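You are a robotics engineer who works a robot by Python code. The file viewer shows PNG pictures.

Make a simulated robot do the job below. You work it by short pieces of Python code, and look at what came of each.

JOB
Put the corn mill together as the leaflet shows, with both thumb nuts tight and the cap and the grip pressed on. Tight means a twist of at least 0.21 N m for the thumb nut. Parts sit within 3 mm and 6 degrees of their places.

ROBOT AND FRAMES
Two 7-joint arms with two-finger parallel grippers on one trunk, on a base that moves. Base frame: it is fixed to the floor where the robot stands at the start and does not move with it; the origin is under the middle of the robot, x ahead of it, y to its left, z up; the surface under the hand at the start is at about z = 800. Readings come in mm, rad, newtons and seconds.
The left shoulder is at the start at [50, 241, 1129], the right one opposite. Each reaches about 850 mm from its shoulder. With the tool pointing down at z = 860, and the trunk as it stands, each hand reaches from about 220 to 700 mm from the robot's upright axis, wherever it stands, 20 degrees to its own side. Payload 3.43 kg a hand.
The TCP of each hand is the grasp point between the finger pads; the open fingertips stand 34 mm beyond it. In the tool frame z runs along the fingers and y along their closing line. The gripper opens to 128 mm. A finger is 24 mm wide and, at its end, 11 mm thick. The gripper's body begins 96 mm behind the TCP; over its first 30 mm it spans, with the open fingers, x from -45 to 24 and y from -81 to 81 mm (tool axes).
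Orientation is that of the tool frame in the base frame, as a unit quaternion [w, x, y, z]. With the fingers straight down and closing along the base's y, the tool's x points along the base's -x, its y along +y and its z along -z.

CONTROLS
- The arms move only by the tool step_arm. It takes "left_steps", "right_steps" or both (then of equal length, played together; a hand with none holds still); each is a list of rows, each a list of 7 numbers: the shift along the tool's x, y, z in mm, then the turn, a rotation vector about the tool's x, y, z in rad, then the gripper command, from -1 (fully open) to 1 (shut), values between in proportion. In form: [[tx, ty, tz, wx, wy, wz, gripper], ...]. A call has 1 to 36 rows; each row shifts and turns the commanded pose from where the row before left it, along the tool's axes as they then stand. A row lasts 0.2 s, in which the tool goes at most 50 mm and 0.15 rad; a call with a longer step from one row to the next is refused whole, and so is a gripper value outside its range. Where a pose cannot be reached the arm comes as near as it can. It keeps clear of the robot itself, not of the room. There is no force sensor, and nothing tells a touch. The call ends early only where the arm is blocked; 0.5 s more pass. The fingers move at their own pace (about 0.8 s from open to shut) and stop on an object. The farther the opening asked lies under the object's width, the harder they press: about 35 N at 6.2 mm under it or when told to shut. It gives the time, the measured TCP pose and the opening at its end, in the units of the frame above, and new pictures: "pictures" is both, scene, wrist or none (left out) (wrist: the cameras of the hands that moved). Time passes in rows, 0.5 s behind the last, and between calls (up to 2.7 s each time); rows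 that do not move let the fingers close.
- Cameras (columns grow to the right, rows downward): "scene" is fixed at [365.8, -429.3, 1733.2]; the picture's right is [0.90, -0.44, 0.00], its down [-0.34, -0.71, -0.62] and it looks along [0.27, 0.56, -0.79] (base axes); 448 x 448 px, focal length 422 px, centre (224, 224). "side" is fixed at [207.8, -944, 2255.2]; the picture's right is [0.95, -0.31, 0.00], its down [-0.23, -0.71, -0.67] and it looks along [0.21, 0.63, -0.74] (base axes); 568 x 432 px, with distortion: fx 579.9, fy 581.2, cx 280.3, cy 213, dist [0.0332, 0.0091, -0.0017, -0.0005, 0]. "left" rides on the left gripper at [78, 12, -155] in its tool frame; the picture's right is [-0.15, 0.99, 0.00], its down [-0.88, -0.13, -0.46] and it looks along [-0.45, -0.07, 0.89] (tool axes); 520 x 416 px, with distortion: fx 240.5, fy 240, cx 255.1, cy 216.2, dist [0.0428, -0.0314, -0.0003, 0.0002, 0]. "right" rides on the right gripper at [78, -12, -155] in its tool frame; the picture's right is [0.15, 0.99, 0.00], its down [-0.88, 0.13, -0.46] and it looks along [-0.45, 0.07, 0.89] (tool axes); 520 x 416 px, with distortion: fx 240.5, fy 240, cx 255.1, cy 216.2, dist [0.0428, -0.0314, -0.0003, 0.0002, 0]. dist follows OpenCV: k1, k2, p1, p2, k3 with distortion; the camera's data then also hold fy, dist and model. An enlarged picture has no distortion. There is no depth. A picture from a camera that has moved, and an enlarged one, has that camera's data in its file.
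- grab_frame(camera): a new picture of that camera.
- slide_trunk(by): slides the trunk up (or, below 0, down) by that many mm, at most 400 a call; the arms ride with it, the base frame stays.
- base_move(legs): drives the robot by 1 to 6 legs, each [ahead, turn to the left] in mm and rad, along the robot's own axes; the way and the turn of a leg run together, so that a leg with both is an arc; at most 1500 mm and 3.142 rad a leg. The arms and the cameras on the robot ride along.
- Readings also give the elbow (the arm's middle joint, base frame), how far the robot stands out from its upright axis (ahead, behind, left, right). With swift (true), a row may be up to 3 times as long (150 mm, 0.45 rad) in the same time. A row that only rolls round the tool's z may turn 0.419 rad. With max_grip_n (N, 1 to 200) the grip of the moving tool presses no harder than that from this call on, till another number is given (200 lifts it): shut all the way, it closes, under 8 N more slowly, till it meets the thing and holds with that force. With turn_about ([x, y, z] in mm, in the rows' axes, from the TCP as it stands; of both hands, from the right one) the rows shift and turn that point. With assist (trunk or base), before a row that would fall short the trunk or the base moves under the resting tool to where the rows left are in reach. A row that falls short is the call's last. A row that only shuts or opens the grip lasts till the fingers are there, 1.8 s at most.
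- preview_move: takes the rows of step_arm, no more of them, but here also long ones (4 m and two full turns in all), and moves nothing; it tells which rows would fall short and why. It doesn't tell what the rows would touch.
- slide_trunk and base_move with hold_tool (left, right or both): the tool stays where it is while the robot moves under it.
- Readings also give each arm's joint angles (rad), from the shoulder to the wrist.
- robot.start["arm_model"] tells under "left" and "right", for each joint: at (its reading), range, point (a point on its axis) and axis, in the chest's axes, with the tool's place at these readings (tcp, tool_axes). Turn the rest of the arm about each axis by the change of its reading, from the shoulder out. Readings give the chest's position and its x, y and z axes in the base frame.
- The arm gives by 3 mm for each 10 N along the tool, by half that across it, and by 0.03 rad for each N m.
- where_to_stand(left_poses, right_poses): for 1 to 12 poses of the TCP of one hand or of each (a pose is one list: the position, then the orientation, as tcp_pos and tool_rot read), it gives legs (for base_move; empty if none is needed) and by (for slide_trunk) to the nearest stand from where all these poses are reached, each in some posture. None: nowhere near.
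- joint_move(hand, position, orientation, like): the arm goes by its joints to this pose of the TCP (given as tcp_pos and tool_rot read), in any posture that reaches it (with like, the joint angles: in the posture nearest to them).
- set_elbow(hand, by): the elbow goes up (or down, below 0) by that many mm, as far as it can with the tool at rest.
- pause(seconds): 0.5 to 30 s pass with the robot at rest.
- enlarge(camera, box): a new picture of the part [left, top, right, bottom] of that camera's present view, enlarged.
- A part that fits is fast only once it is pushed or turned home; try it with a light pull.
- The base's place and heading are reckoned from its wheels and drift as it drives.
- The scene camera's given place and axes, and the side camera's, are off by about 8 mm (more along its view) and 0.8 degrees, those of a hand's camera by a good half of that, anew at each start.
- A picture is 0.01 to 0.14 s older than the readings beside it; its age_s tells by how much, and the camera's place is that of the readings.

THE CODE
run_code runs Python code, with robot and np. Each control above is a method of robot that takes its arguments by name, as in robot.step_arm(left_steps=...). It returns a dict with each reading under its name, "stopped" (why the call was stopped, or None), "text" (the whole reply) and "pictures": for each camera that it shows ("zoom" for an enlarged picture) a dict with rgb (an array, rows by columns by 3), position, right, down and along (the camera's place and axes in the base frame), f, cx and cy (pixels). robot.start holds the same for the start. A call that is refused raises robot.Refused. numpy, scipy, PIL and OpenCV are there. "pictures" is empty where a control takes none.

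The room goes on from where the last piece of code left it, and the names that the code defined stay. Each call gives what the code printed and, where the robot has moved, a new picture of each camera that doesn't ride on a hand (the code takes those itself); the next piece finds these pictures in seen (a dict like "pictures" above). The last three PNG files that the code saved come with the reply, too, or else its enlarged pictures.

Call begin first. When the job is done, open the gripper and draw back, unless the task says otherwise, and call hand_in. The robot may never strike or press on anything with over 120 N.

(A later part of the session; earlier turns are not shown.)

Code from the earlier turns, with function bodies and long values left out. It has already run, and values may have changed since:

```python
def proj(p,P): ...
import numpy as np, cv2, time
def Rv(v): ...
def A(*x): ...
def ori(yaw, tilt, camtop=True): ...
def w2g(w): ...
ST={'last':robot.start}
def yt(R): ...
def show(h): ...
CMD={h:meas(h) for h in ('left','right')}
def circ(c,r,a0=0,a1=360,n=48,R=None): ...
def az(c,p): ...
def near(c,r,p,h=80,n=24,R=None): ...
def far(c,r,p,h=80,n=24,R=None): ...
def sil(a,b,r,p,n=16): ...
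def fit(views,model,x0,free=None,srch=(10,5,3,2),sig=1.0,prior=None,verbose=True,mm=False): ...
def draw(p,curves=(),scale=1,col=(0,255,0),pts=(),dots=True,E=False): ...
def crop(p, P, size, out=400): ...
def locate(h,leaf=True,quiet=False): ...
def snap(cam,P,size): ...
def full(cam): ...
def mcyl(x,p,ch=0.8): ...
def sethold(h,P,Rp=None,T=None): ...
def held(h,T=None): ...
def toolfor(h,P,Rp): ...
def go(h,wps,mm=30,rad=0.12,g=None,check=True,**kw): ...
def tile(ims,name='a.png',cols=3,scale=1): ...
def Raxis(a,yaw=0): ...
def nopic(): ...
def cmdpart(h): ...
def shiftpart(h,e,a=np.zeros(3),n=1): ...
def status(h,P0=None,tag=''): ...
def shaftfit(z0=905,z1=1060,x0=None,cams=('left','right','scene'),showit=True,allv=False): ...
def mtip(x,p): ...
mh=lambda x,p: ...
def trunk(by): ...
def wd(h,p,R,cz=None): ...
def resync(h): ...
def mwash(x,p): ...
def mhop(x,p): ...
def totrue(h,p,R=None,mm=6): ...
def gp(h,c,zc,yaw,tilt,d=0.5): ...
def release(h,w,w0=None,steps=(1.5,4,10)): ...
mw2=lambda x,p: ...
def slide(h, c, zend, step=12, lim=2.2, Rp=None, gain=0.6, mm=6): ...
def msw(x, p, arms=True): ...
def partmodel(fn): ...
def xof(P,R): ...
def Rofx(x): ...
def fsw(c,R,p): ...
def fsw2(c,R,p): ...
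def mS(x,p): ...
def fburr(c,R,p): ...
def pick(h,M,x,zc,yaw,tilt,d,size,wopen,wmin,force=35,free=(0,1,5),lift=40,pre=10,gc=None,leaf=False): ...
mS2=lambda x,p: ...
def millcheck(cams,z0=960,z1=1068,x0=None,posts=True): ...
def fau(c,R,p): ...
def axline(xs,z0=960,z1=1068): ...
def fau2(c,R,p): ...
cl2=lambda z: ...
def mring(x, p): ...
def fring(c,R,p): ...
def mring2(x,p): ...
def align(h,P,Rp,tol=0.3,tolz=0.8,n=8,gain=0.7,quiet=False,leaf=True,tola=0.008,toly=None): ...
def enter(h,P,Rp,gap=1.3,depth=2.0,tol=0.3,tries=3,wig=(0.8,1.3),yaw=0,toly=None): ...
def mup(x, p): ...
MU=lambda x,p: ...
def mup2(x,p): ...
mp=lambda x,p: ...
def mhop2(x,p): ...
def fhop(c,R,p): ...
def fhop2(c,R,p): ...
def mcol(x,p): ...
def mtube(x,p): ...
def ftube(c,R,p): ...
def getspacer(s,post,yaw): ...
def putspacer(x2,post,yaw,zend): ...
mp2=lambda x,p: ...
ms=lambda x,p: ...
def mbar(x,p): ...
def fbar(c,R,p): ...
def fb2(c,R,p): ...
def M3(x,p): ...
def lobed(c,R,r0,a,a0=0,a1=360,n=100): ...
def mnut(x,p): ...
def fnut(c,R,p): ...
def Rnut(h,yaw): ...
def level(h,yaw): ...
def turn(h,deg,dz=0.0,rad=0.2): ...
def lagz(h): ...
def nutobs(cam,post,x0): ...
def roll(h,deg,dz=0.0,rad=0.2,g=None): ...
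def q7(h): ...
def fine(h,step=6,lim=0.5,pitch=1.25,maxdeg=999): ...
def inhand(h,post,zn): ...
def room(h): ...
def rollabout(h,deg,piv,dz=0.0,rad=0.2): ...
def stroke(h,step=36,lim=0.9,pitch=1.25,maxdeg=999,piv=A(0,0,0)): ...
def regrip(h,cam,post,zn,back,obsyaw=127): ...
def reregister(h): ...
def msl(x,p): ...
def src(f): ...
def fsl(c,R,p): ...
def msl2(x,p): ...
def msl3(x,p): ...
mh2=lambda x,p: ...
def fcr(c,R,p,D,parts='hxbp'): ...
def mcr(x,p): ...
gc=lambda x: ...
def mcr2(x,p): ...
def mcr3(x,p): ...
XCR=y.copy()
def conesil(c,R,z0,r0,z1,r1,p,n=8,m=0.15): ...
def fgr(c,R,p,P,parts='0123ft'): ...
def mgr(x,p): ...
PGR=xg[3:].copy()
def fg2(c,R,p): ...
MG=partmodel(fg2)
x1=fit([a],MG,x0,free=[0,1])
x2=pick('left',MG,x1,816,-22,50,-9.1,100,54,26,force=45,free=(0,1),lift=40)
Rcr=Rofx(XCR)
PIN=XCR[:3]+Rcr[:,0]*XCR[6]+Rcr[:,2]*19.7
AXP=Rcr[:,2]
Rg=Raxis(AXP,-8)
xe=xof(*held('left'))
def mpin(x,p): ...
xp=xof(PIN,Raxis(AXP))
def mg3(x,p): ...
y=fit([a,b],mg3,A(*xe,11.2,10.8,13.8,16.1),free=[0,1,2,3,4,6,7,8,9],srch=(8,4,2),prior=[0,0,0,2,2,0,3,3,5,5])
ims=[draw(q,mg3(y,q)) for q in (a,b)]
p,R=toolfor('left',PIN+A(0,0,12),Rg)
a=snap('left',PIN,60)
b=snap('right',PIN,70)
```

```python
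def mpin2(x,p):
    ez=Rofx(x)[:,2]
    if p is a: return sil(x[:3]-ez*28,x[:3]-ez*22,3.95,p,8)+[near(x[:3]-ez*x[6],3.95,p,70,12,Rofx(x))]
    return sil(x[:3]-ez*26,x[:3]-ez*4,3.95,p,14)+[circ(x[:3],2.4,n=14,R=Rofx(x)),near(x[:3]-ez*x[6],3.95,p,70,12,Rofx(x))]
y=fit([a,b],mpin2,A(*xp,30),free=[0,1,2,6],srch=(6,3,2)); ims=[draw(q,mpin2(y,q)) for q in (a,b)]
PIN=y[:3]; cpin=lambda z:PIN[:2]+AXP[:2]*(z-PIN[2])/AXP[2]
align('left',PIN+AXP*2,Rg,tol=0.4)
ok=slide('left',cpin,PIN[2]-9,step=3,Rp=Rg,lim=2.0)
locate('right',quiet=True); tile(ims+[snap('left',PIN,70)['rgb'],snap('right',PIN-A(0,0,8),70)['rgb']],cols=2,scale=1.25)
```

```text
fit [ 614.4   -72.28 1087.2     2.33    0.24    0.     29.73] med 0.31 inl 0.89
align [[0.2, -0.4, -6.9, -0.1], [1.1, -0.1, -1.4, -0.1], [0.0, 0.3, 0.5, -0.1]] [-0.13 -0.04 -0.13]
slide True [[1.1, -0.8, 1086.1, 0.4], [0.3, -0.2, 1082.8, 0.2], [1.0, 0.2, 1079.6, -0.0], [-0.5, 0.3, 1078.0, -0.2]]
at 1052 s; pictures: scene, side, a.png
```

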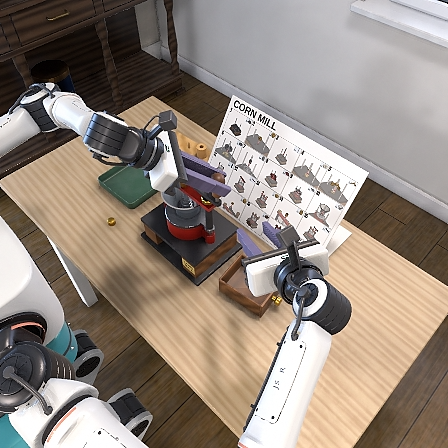

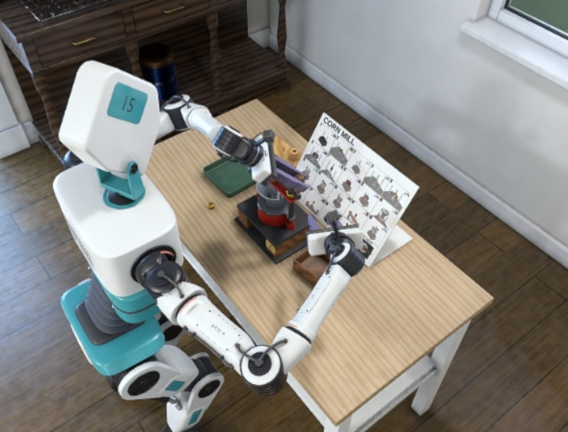

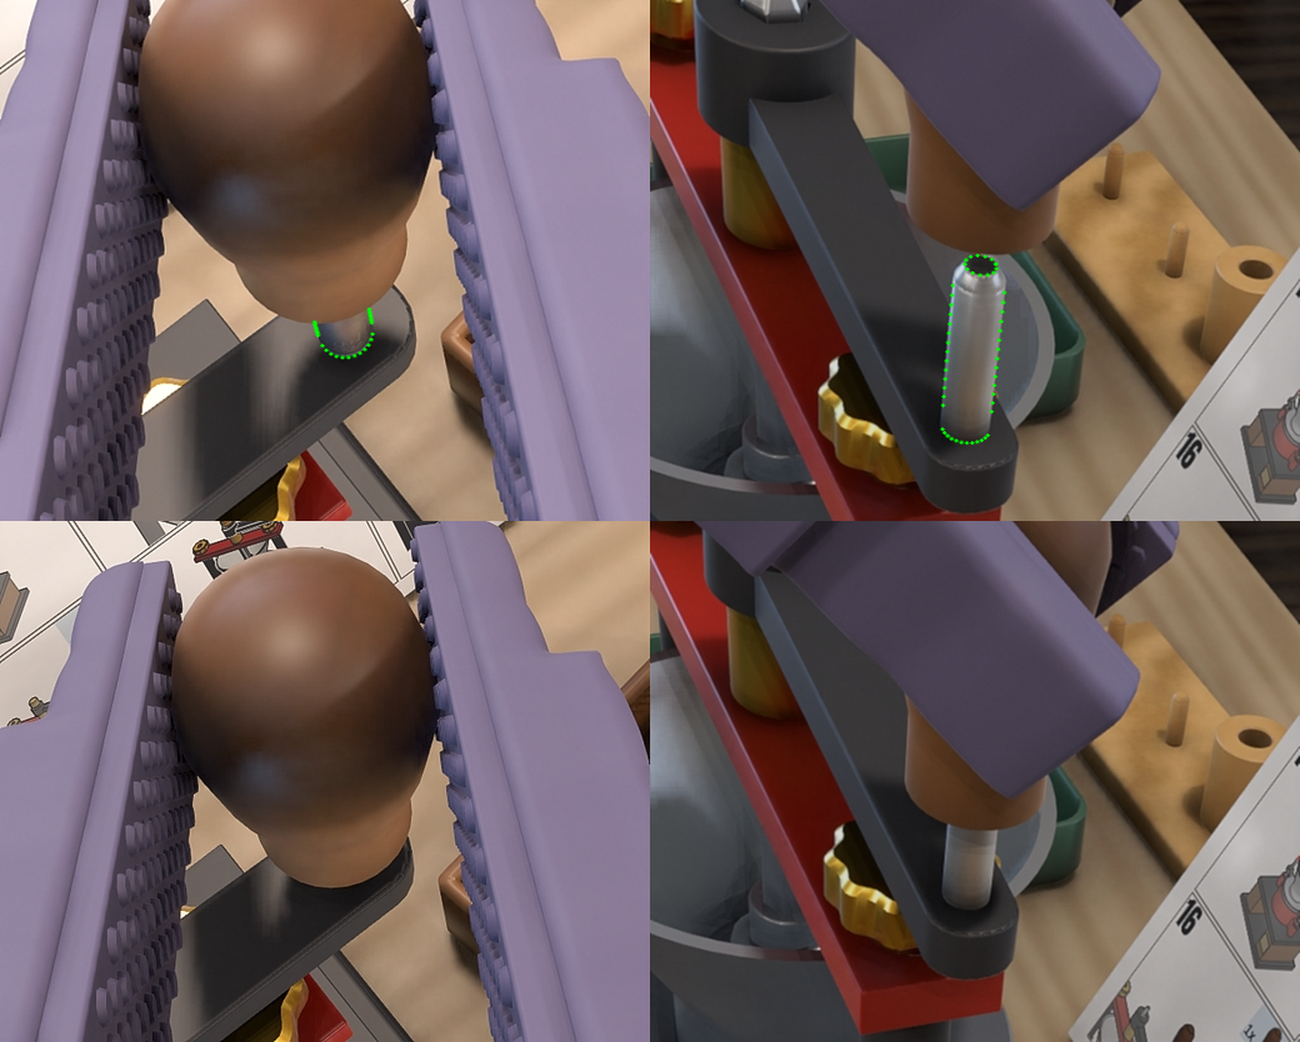

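```python
ok=slide('left',cpin,1057.5,step=3,Rp=Rg,lim=2.0)
status('left')
locate('right',quiet=True); b=snap('right',PIN-A(0,0,25),60); tile([snap('left',PIN,70)['rgb'],draw(b,fgr(*held('left'),b,PGR,'0f'))],cols=2,scale=1.25)
```

```text
slide True [[-0.6, -0.1, 1075.2, 0.2], [-0.6, -0.2, 1072.9, 0.8], [0.1, 0.3, 1069.9, 0.8], [0.3, 0.3, 1067.0, 0.9], [0.5, 0.2, 1063.5, 0.4], [-0.6, 0.2, 1060.1, 0.1], [-0.5, -0.0, 1057.6, 0.2]]
 part [ 613.81  -71.11 1057.56] true-cmd [ 0.7 -0.   1. ] rot [-0.1 -0.1 -0. ] w 29.5
at 1056 s; pictures: scene, side, a.png
```

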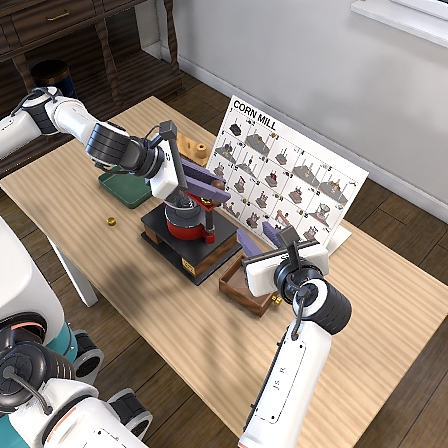

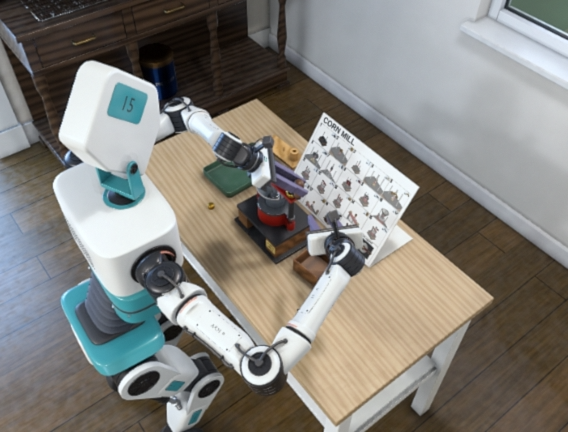

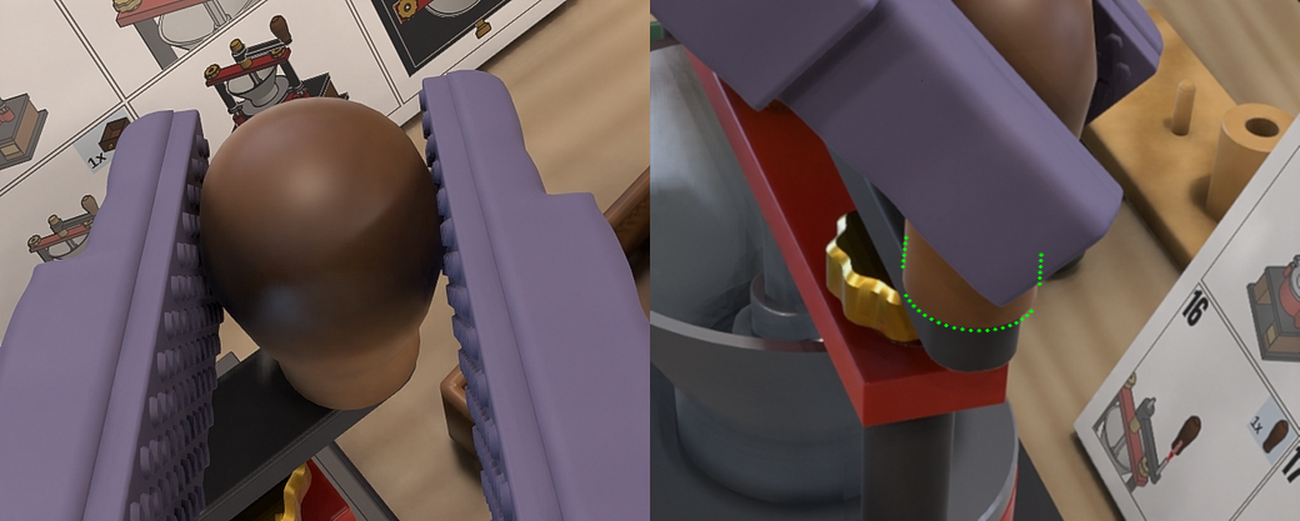

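```python
go('right',[(A(565,-185,1005),ori(62,85))],mm=20); locate('right'); show('right')
b0=snap('right',PIN-A(0,0,30),50); b1=snap('right',A(612,-20,1060),130)
tile([draw(b0,fgr(*held('left'),b0,PGR,'0f')),b1['rgb']],cols=2,scale=1.6)
```

```text
right leaf n 171 med 0.07 true-read [ 0.67 -0.24 -0.43] [-0.02 -0.02 -0.04]
right p [ 565.  -184.5 1003.1] yaw/tilt/roll [62.  85.1  0.1] w 39.9 q [ 1.33  1.5  -1.69  1.92  0.14  0.66 -2.  ] elb [ 193. -496. 1124.] chestz 1135.3 stop None
at 1058 s; pictures: scene, side, a.png
```

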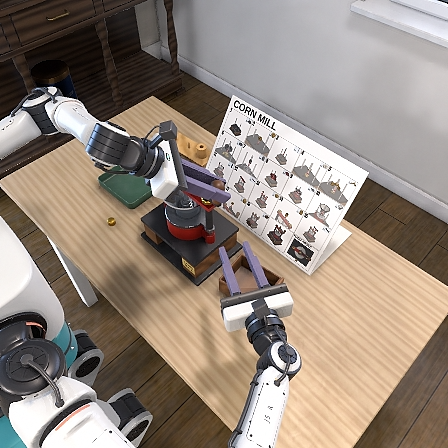

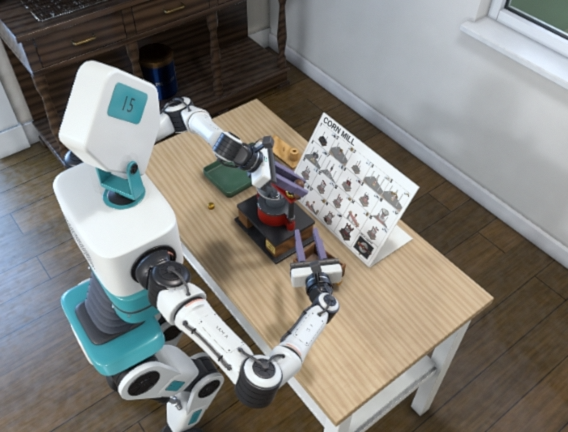

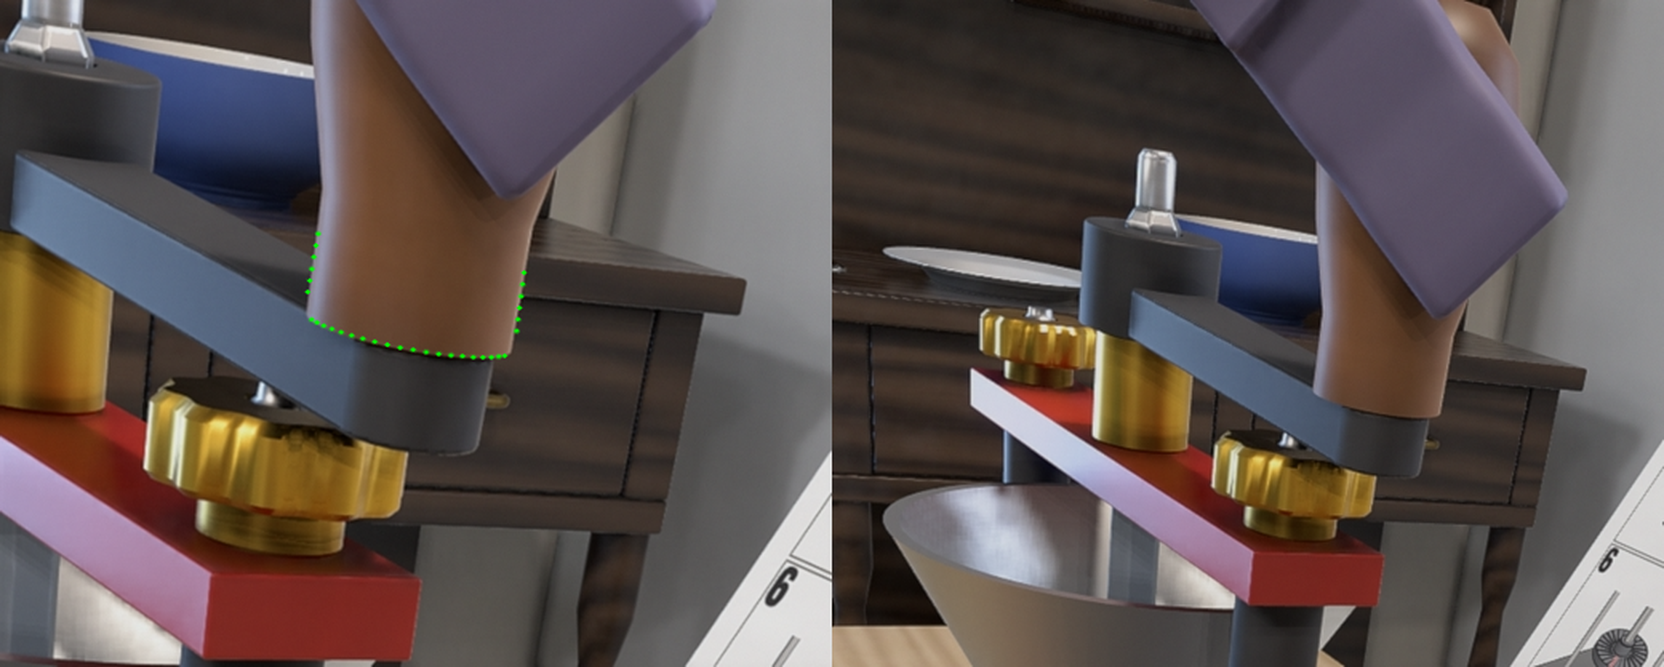

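```python
ims=[]
for i in range(7):
    shiftpart('left',-AXP*1.5,n=1); Pn=status('left',tag=str(i))
    if i%2==1 or i==6: ims.append(snap('right',A(612,-35,1060),100)['rgb'])
    if Pn[2]-cmdpart('left')[0][2]>6.5: break
ims.append(snap('right',PIN-A(0,0,30),50)['rgb'])
tile(ims,cols=3,scale=1.25)
```

```text
0 part [ 613.8   -71.13 1057.33] true-cmd [ 0.7 -0.1  2.2] rot [-0.1 -0.1 -0. ] w 29.5
1 part [ 613.77  -71.27 1057.25] true-cmd [ 0.7 -0.3  3.7] rot [ 0.1 -0.2 -0.1] w 29.5
2 part [ 613.94  -71.52 1056.76] true-cmd [ 0.9 -0.6  4.7] rot [ 0.1 -0.4 -0.1] w 29.5
3 part [ 613.77  -71.63 1056.27] true-cmd [ 0.7 -0.8  5.7] rot [ 0.1 -0.7 -0.2] w 29.5
4 part [ 613.82  -71.92 1055.83] true-cmd [ 0.8 -1.1  6.7] rot [ 0.  -0.7 -0.3] w 29.5
at 1060 s; pictures: scene, side, a.png
```

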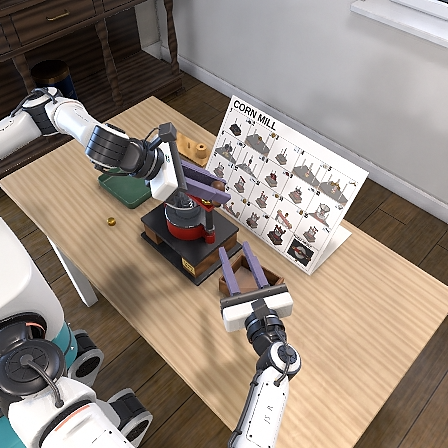

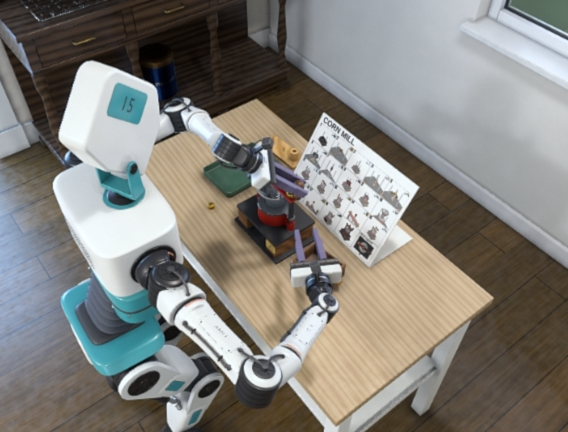

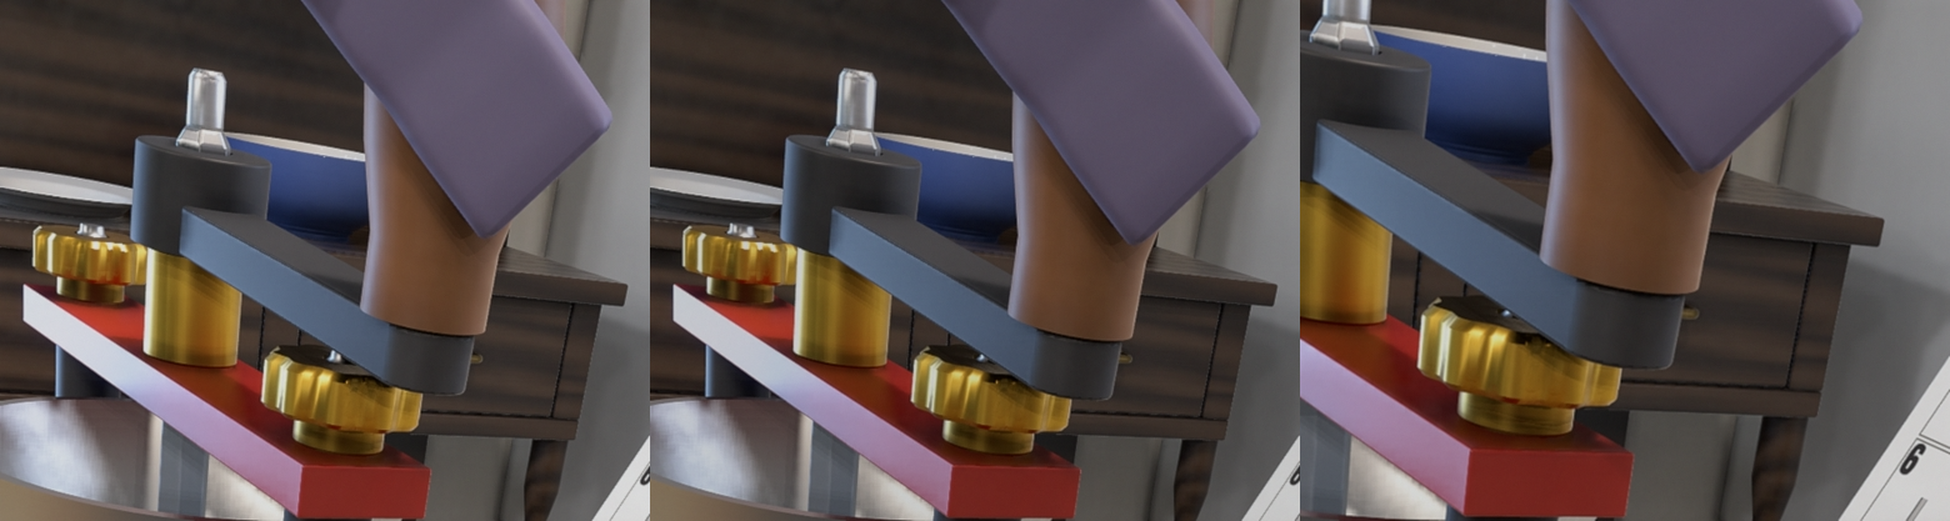

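```python
ims=[]
for i,d in enumerate((3.5,3.5,3,3,2.5)):
    shiftpart('left',AXP*d,n=2); Pn=status('left',tag=str(i))
    if i>0: ims.append(snap('right',A(612,-35,1062),100)['rgb'])
    if Pn[2]-cmdpart('left')[0][2]<-1.5: break
tile(ims,cols=2,scale=1.5)
```

```text
0 part [ 613.76  -72.12 1055.61] true-cmd [ 0.7 -1.2  3. ] rot [-0.1 -0.7 -0.2] w 29.5
1 part [ 613.6   -72.01 1056.48] true-cmd [ 0.5 -0.9  0.4] rot [-0.2 -0.3 -0.1] w 29.5
2 part [ 614.55  -71.17 1058.27] true-cmd [ 1.5  0.  -0.8] rot [-0.4  0.1  0.1] w 29.5
3 part [ 614.88  -71.3  1061.34] true-cmd [ 1.8  0.  -0.7] rot [-0.3 -0.   0.1] w 29.5
4 part [ 614.12  -70.62 1064.72] true-cmd [1.  0.8 0.1] rot [-0.3 -0.   0. ] w 29.5
at 1063 s; pictures: scene, side, a.png
```

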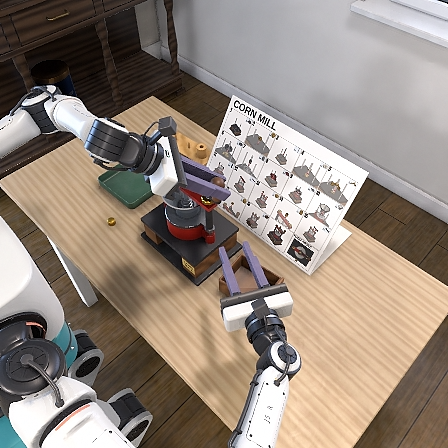

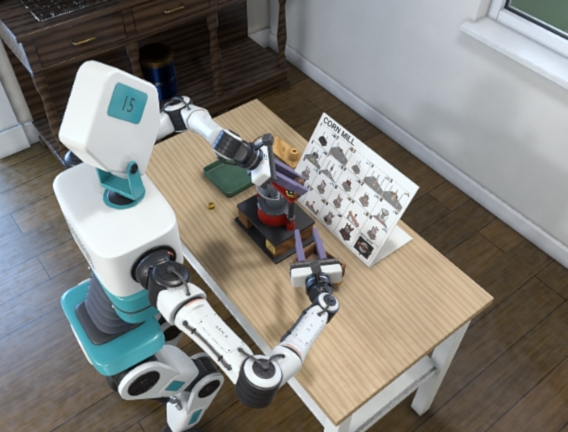

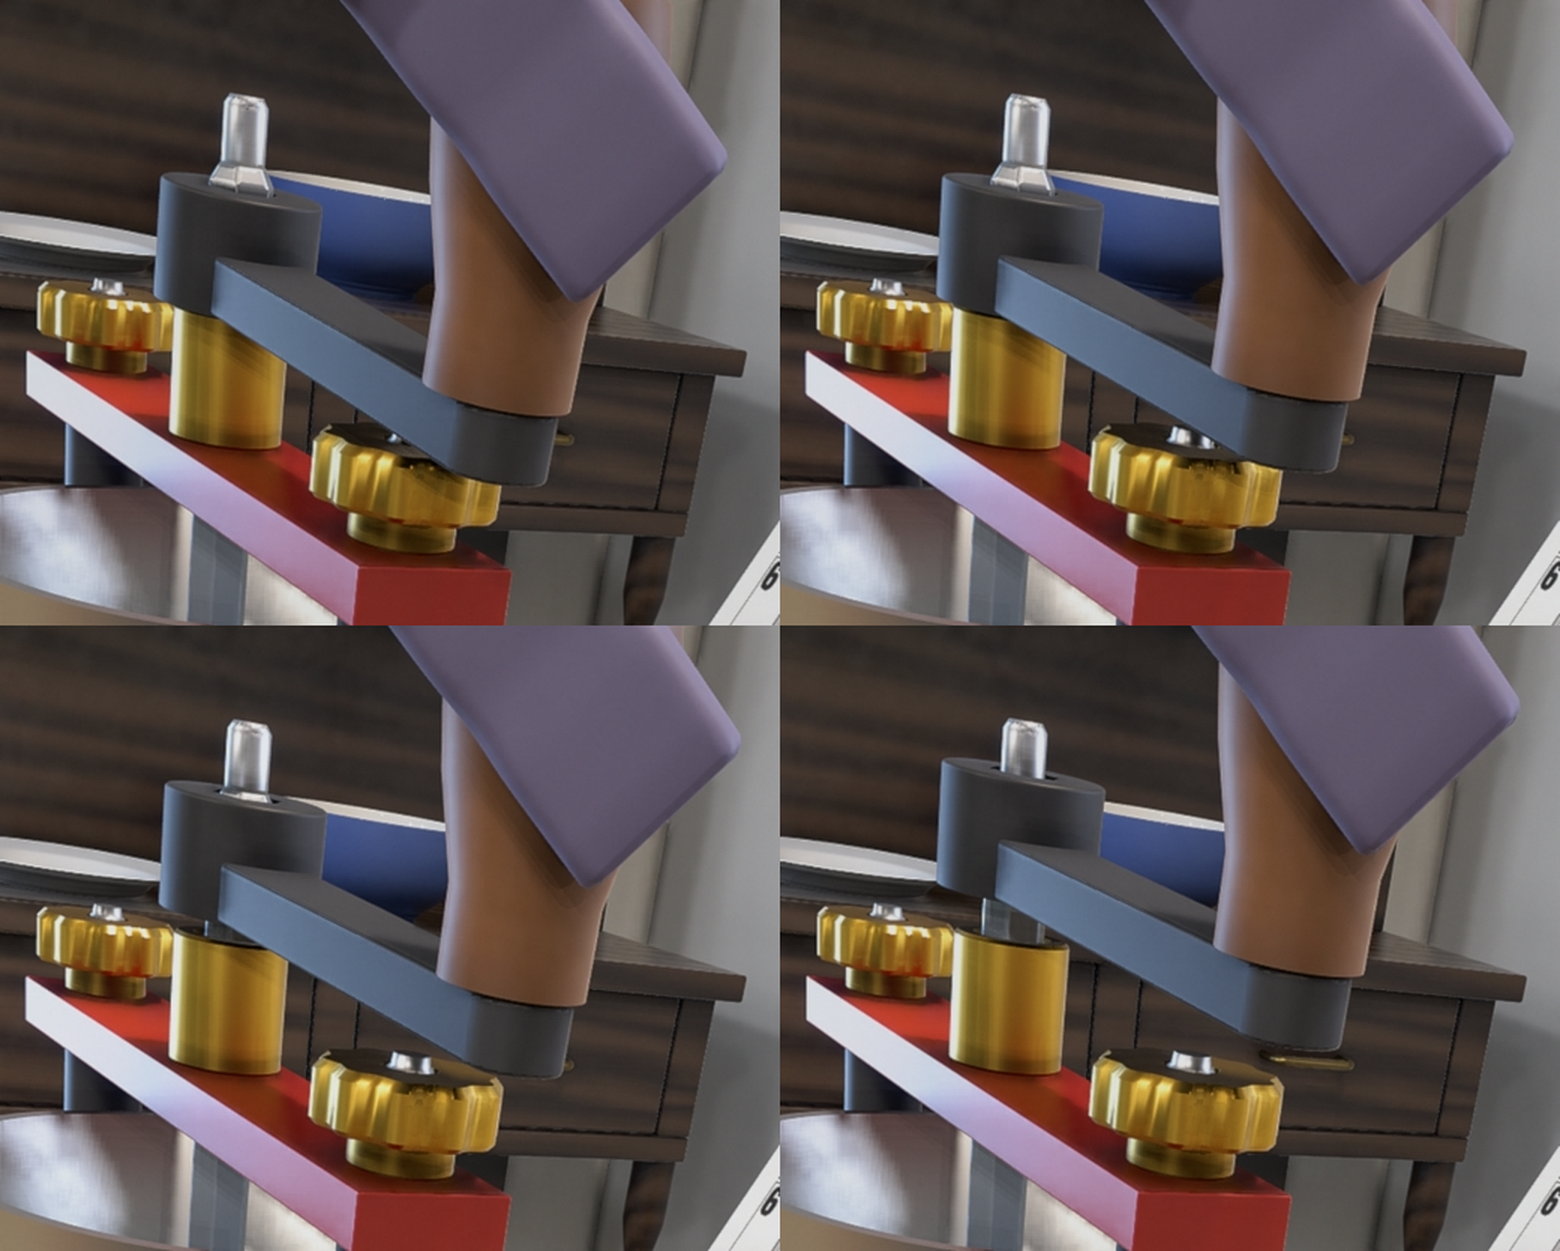

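```python
shiftpart('left',A(0,0,-1.0),np.radians(A(-0.8,0,0)),n=2); status('left')
Rg2=Rv(np.radians(A(-1.0,0,0)))@Rg
ims=[snap('right',A(612,-35,1062),100)['rgb']]
ok=slide('left',A(614.2,-71.0),1059.3,step=2,Rp=Rg2,lim=2.5)
ims.append(snap('right',A(612,-35,1062),100)['rgb']); status('left')
tile(ims,cols=2,scale=1.5)
```

```text
part [ 613.91  -71.22 1063.48] true-cmd [ 0.8  0.2 -0.1] rot [-0.3  0.1  0. ] w 29.5
slide True [[-0.5, -0.3, 1063.3, 1.8], [0.3, 0.2, 1060.4, 0.9], [0.3, 0.1, 1059.7, 1.3]]
 part [ 614.55  -70.86 1059.75] true-cmd [1.2 0.4 1.2] rot [-0.5  0.  -0.2] w 29.5
at 1066 s; pictures: scene, side, a.png
```

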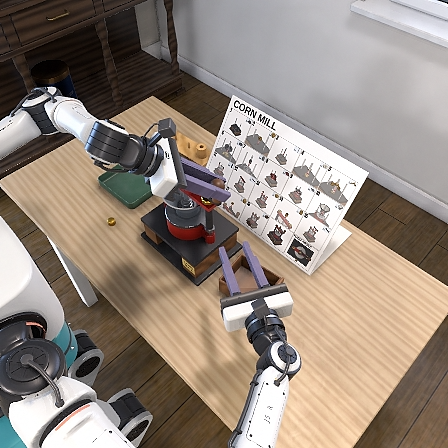

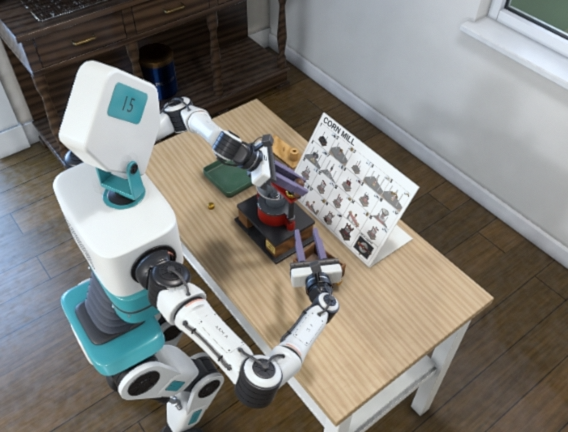

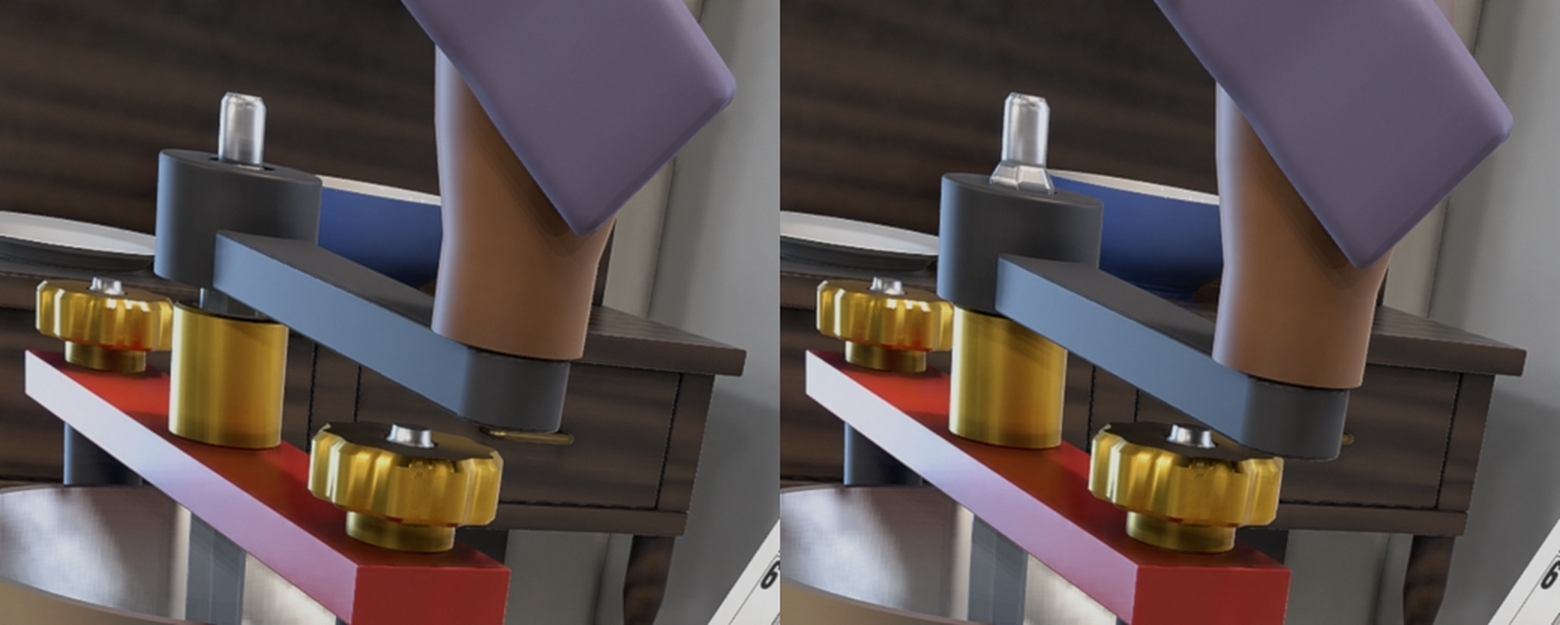

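```python
ims=[]
shiftpart('left',A(0,0,2.6),np.radians(A(-1.3,0,0)),n=3); status('left'); ims.append(snap('right',A(612,-35,1062),100)['rgb'])
for s in (-0.6,1.2,-1.2,0.6):
    shiftpart('left',A(0,0,0),np.radians(A(s,0,0)),n=2)
status('left'); print(xof(*held('left'))); ims.append(snap('right',A(612,-35,1062),100)['rgb'])
ims.append(snap('right',PIN-A(0,0,26),45)['rgb'])
tile(ims,cols=3,scale=1.25)
```

```text
part [ 614.24  -70.82 1061.04] true-cmd [ 0.8  0.4 -0.1] rot [-0.1  0.1 -0.1] w 29.5
 part [ 613.78  -71.05 1061.07] true-cmd [ 0.4  0.2 -0. ] rot [-0.   0.1 -0.2] w 29.5
[ 613.78  -71.05 1061.07    0.32    0.33   -8.14]
at 1069 s; pictures: scene, side, a.png
```

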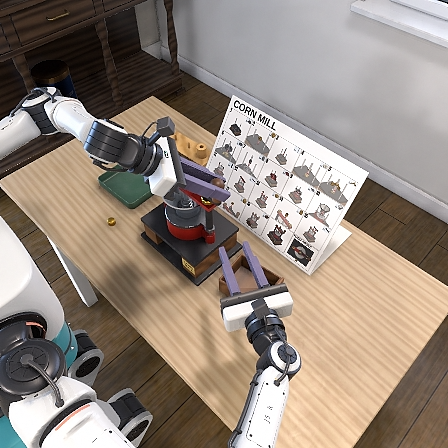

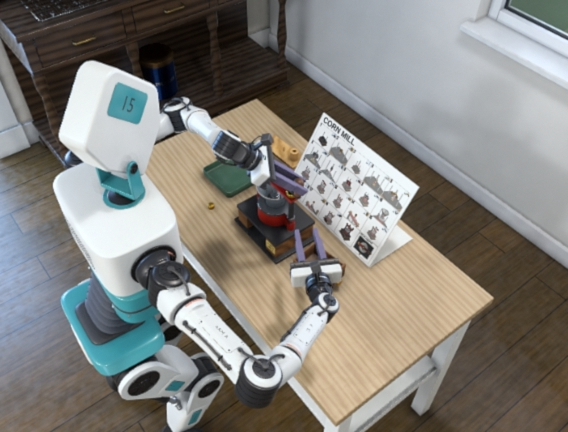

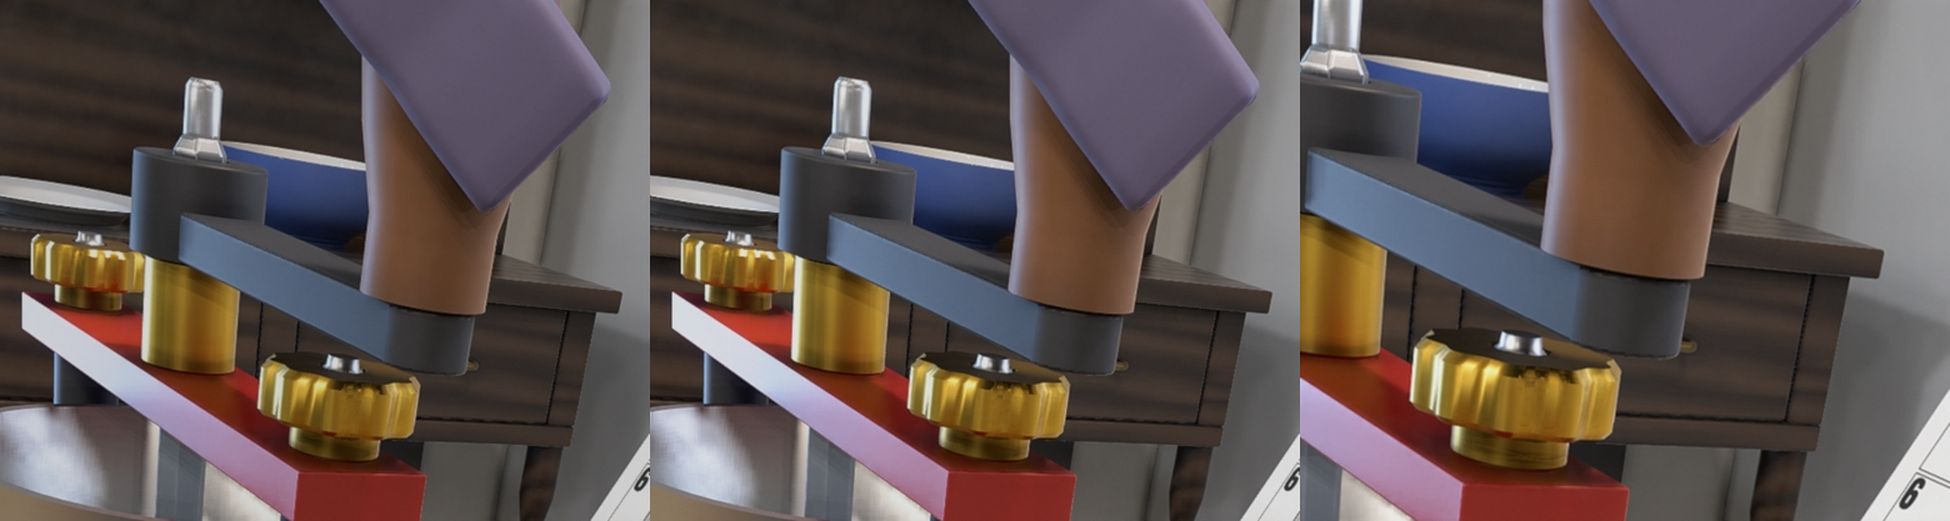

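```python
shiftpart('left',A(0,0,-2.5),np.radians(A(1.2,0,0)),n=3); status('left')
release('left',60); p,R=CMD['left']; go('left',[(p-R[:,2]*30+A(0,0,5),None),(p-R[:,2]*70+A(0,0,25),None)],mm=12)
locate('left',quiet=True); locate('right',quiet=True)
a=snap('left',A(612,-20,1075),150); b=snap('right',A(612,-25,1070),130)
CAP=A(494.2,242.2,817)
for yw,tl in ((-75,45),(-80,40),(-60,35),(-45,30),(-90,45)):
    p,R=gp('left',CAP,803,yw,tl,0.5); print(yw,tl,wd('left',p,R)[0].round(0))
tile([a['rgb'],b['rgb']],cols=2,scale=1.5)
```

```text
part [ 614.16  -71.05 1059.03] true-cmd [0.8 0.2 0.4] rot [-0.2  0.2 -0.1] w 29.5
-75 45 344.0
-80 40 350.0
-60 35 295.0
-45 30 269.0
-90 45 387.0
at 1075 s; pictures: scene, side, a.png
```

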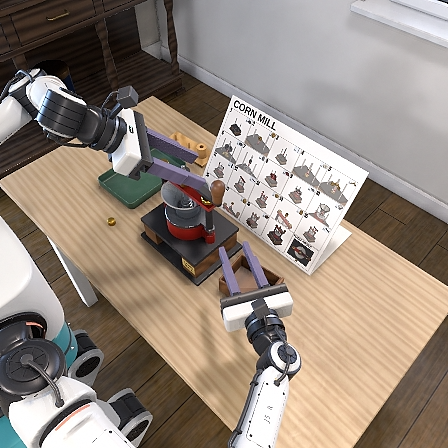

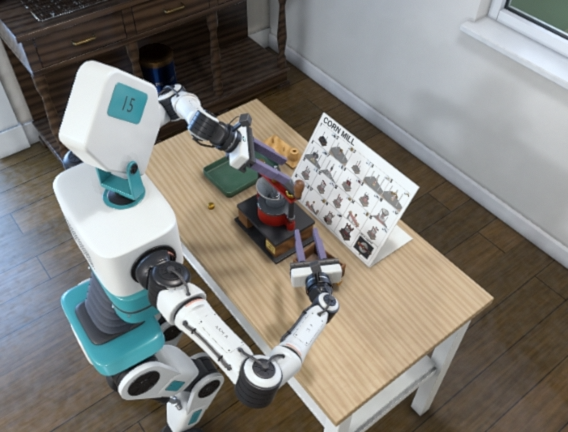

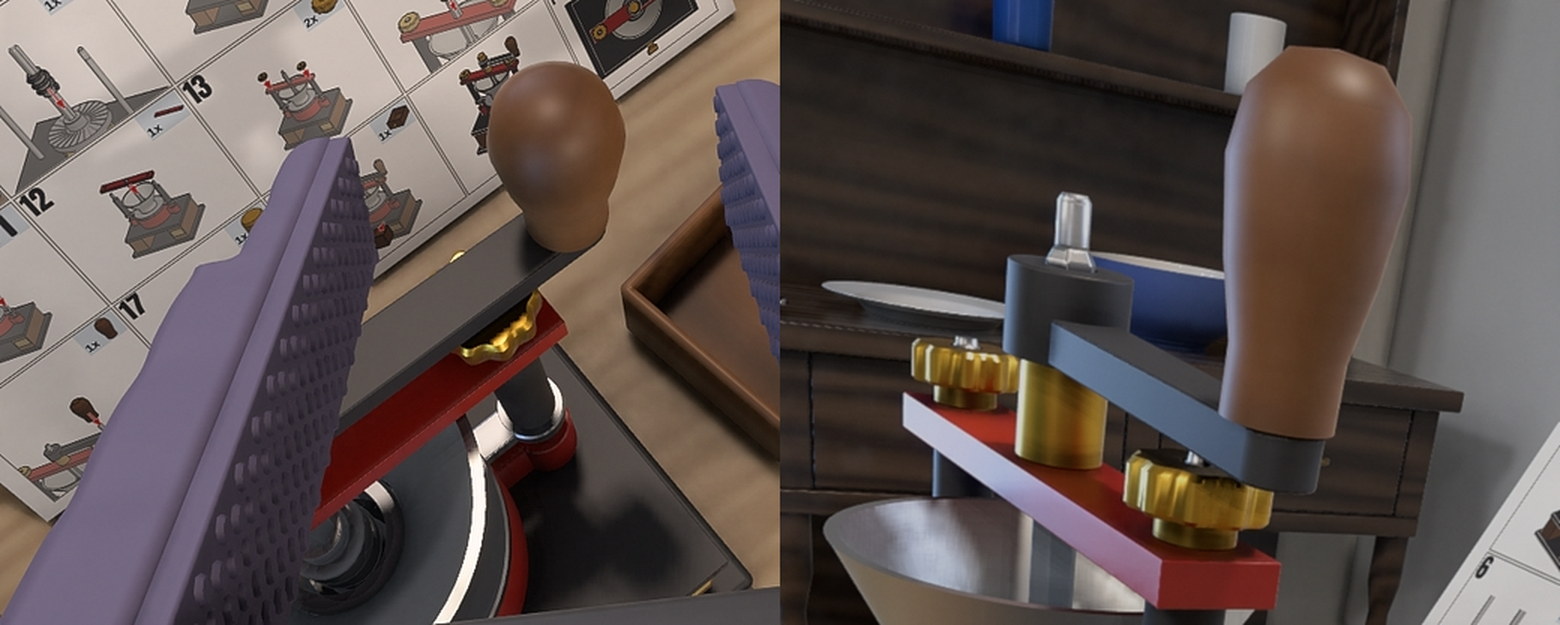

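```python
go('left',[(A(510,110,1160),ori(-55,50)),(A(490,230,1020),ori(-80,50)),(A(480,290,900),ori(-80,62))],mm=28,g=w2g(46)); locate('left',False,quiet=True)
KV=[snap('left',CAP-A(0,0,8),50)]
go('left',[(A(492,255,878),ori(-80,45))],mm=15); locate('left',False,quiet=True)
KV+=[snap('left',CAP-A(0,0,8),50)]; show('left')
xk=fit(KV,mcyl,A(494.2,242.2,817,10.5,800.8),free=[0,1,2,3],srch=(14,8,4,2))
tile([q['rgb'] for q in KV]+[draw(q,mcyl(xk,q)) for q in KV],cols=2,scale=1.4)
```

```text
left p [492.  255.4 879.7] yaw/tilt/roll [-80.   44.9  -0.2] w 45.3 q [ 0.43  1.27 -0.59  2.07 -1.29  1.03 -0.92] elb [ 212.  585. 1048.] chestz 1135.7 stop None
fit [493.86 241.21 815.16  10.78 800.8 ] med 0.44 inl 0.73
at 1082 s; pictures: scene, side, a.png
```

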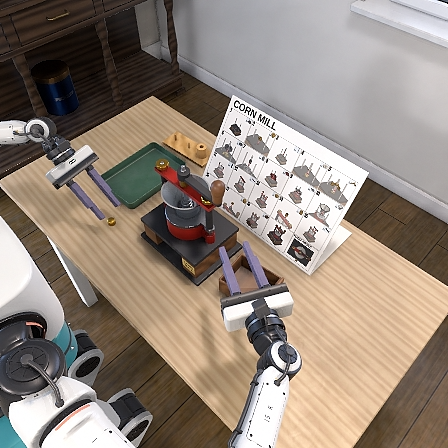

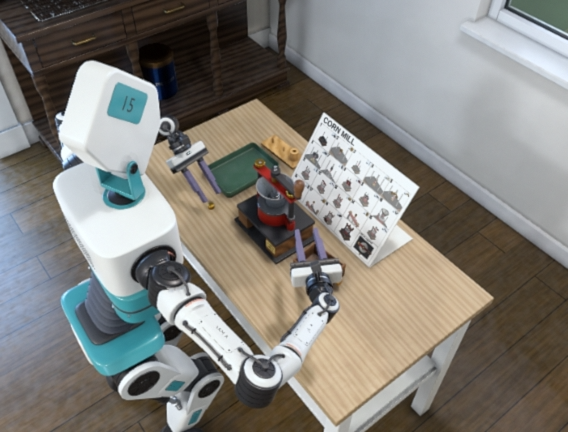

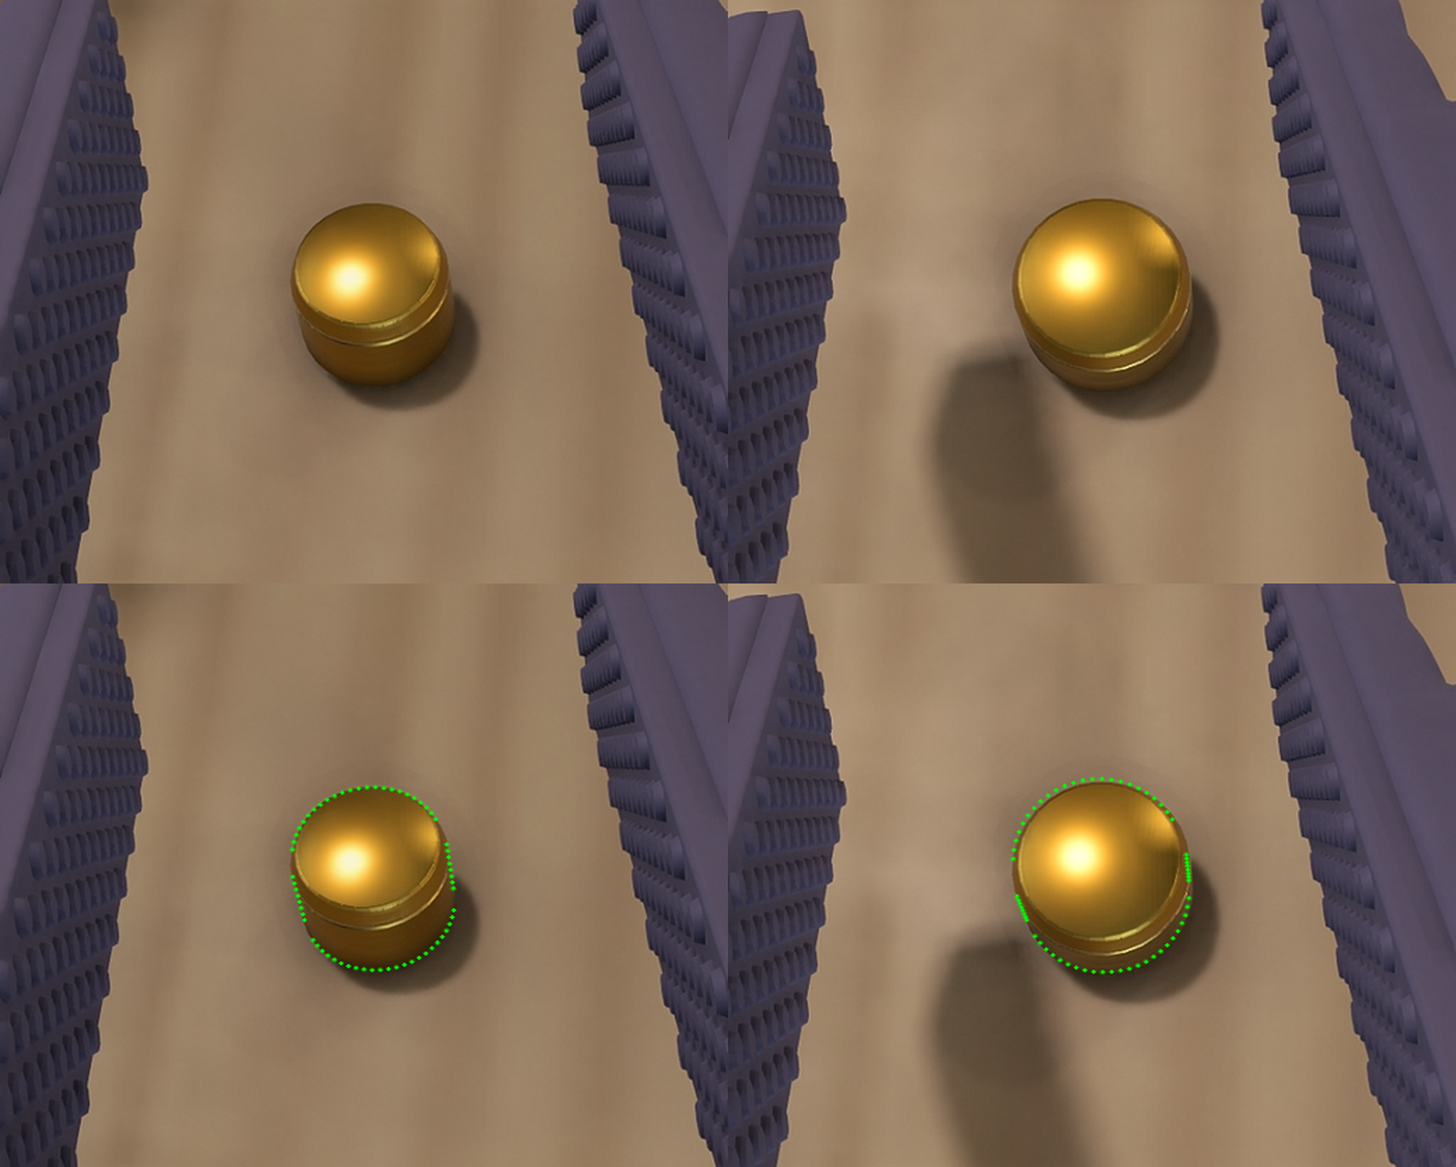

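```python
def fcap(c,R,p):
    a=R[:,2]
    return [far(c+a*14.2,10.2,p,75,R=R),near(c+a*0.2,10.8,p,60,R=R)]
MK=partmodel(fcap)
x2=pick('left',MK,A(xk[0],xk[1],800.8,0,0,0),803,-80,45,0.5,55,42,17,force=45,free=(0,1),lift=40); show('left')
```

```text
fit [494.19 241.36 800.8    0.     0.     0.  ] med 0.30 inl 0.82
at grasp [ 0.68  0.1  -0.29]
fit [494.43 242.15 800.8    0.     0.     0.  ] med 0.35 inl 0.76
width 20.7
fit [494.75 241.96 800.8    0.     0.     0.  ] med 0.31 inl 0.82
fit [493.84 240.23 842.53   0.04   0.    -0.08] med 0.27 inl 0.98
slip [0.02 0.01 0.   0.   0.   0.  ] hold [-13.28  -0.74  35.28] w 20.7
left p [490.4 255.7 876.7] yaw/tilt/roll [-79.7  45.1   0.2] w 20.7 q [ 0.41  1.28 -0.58  2.08 -1.28  1.02 -0.92] elb [ 209.  588. 1050.] chestz 1135.7 stop None
at 1086 s; pictures: scene, side, a.png
```

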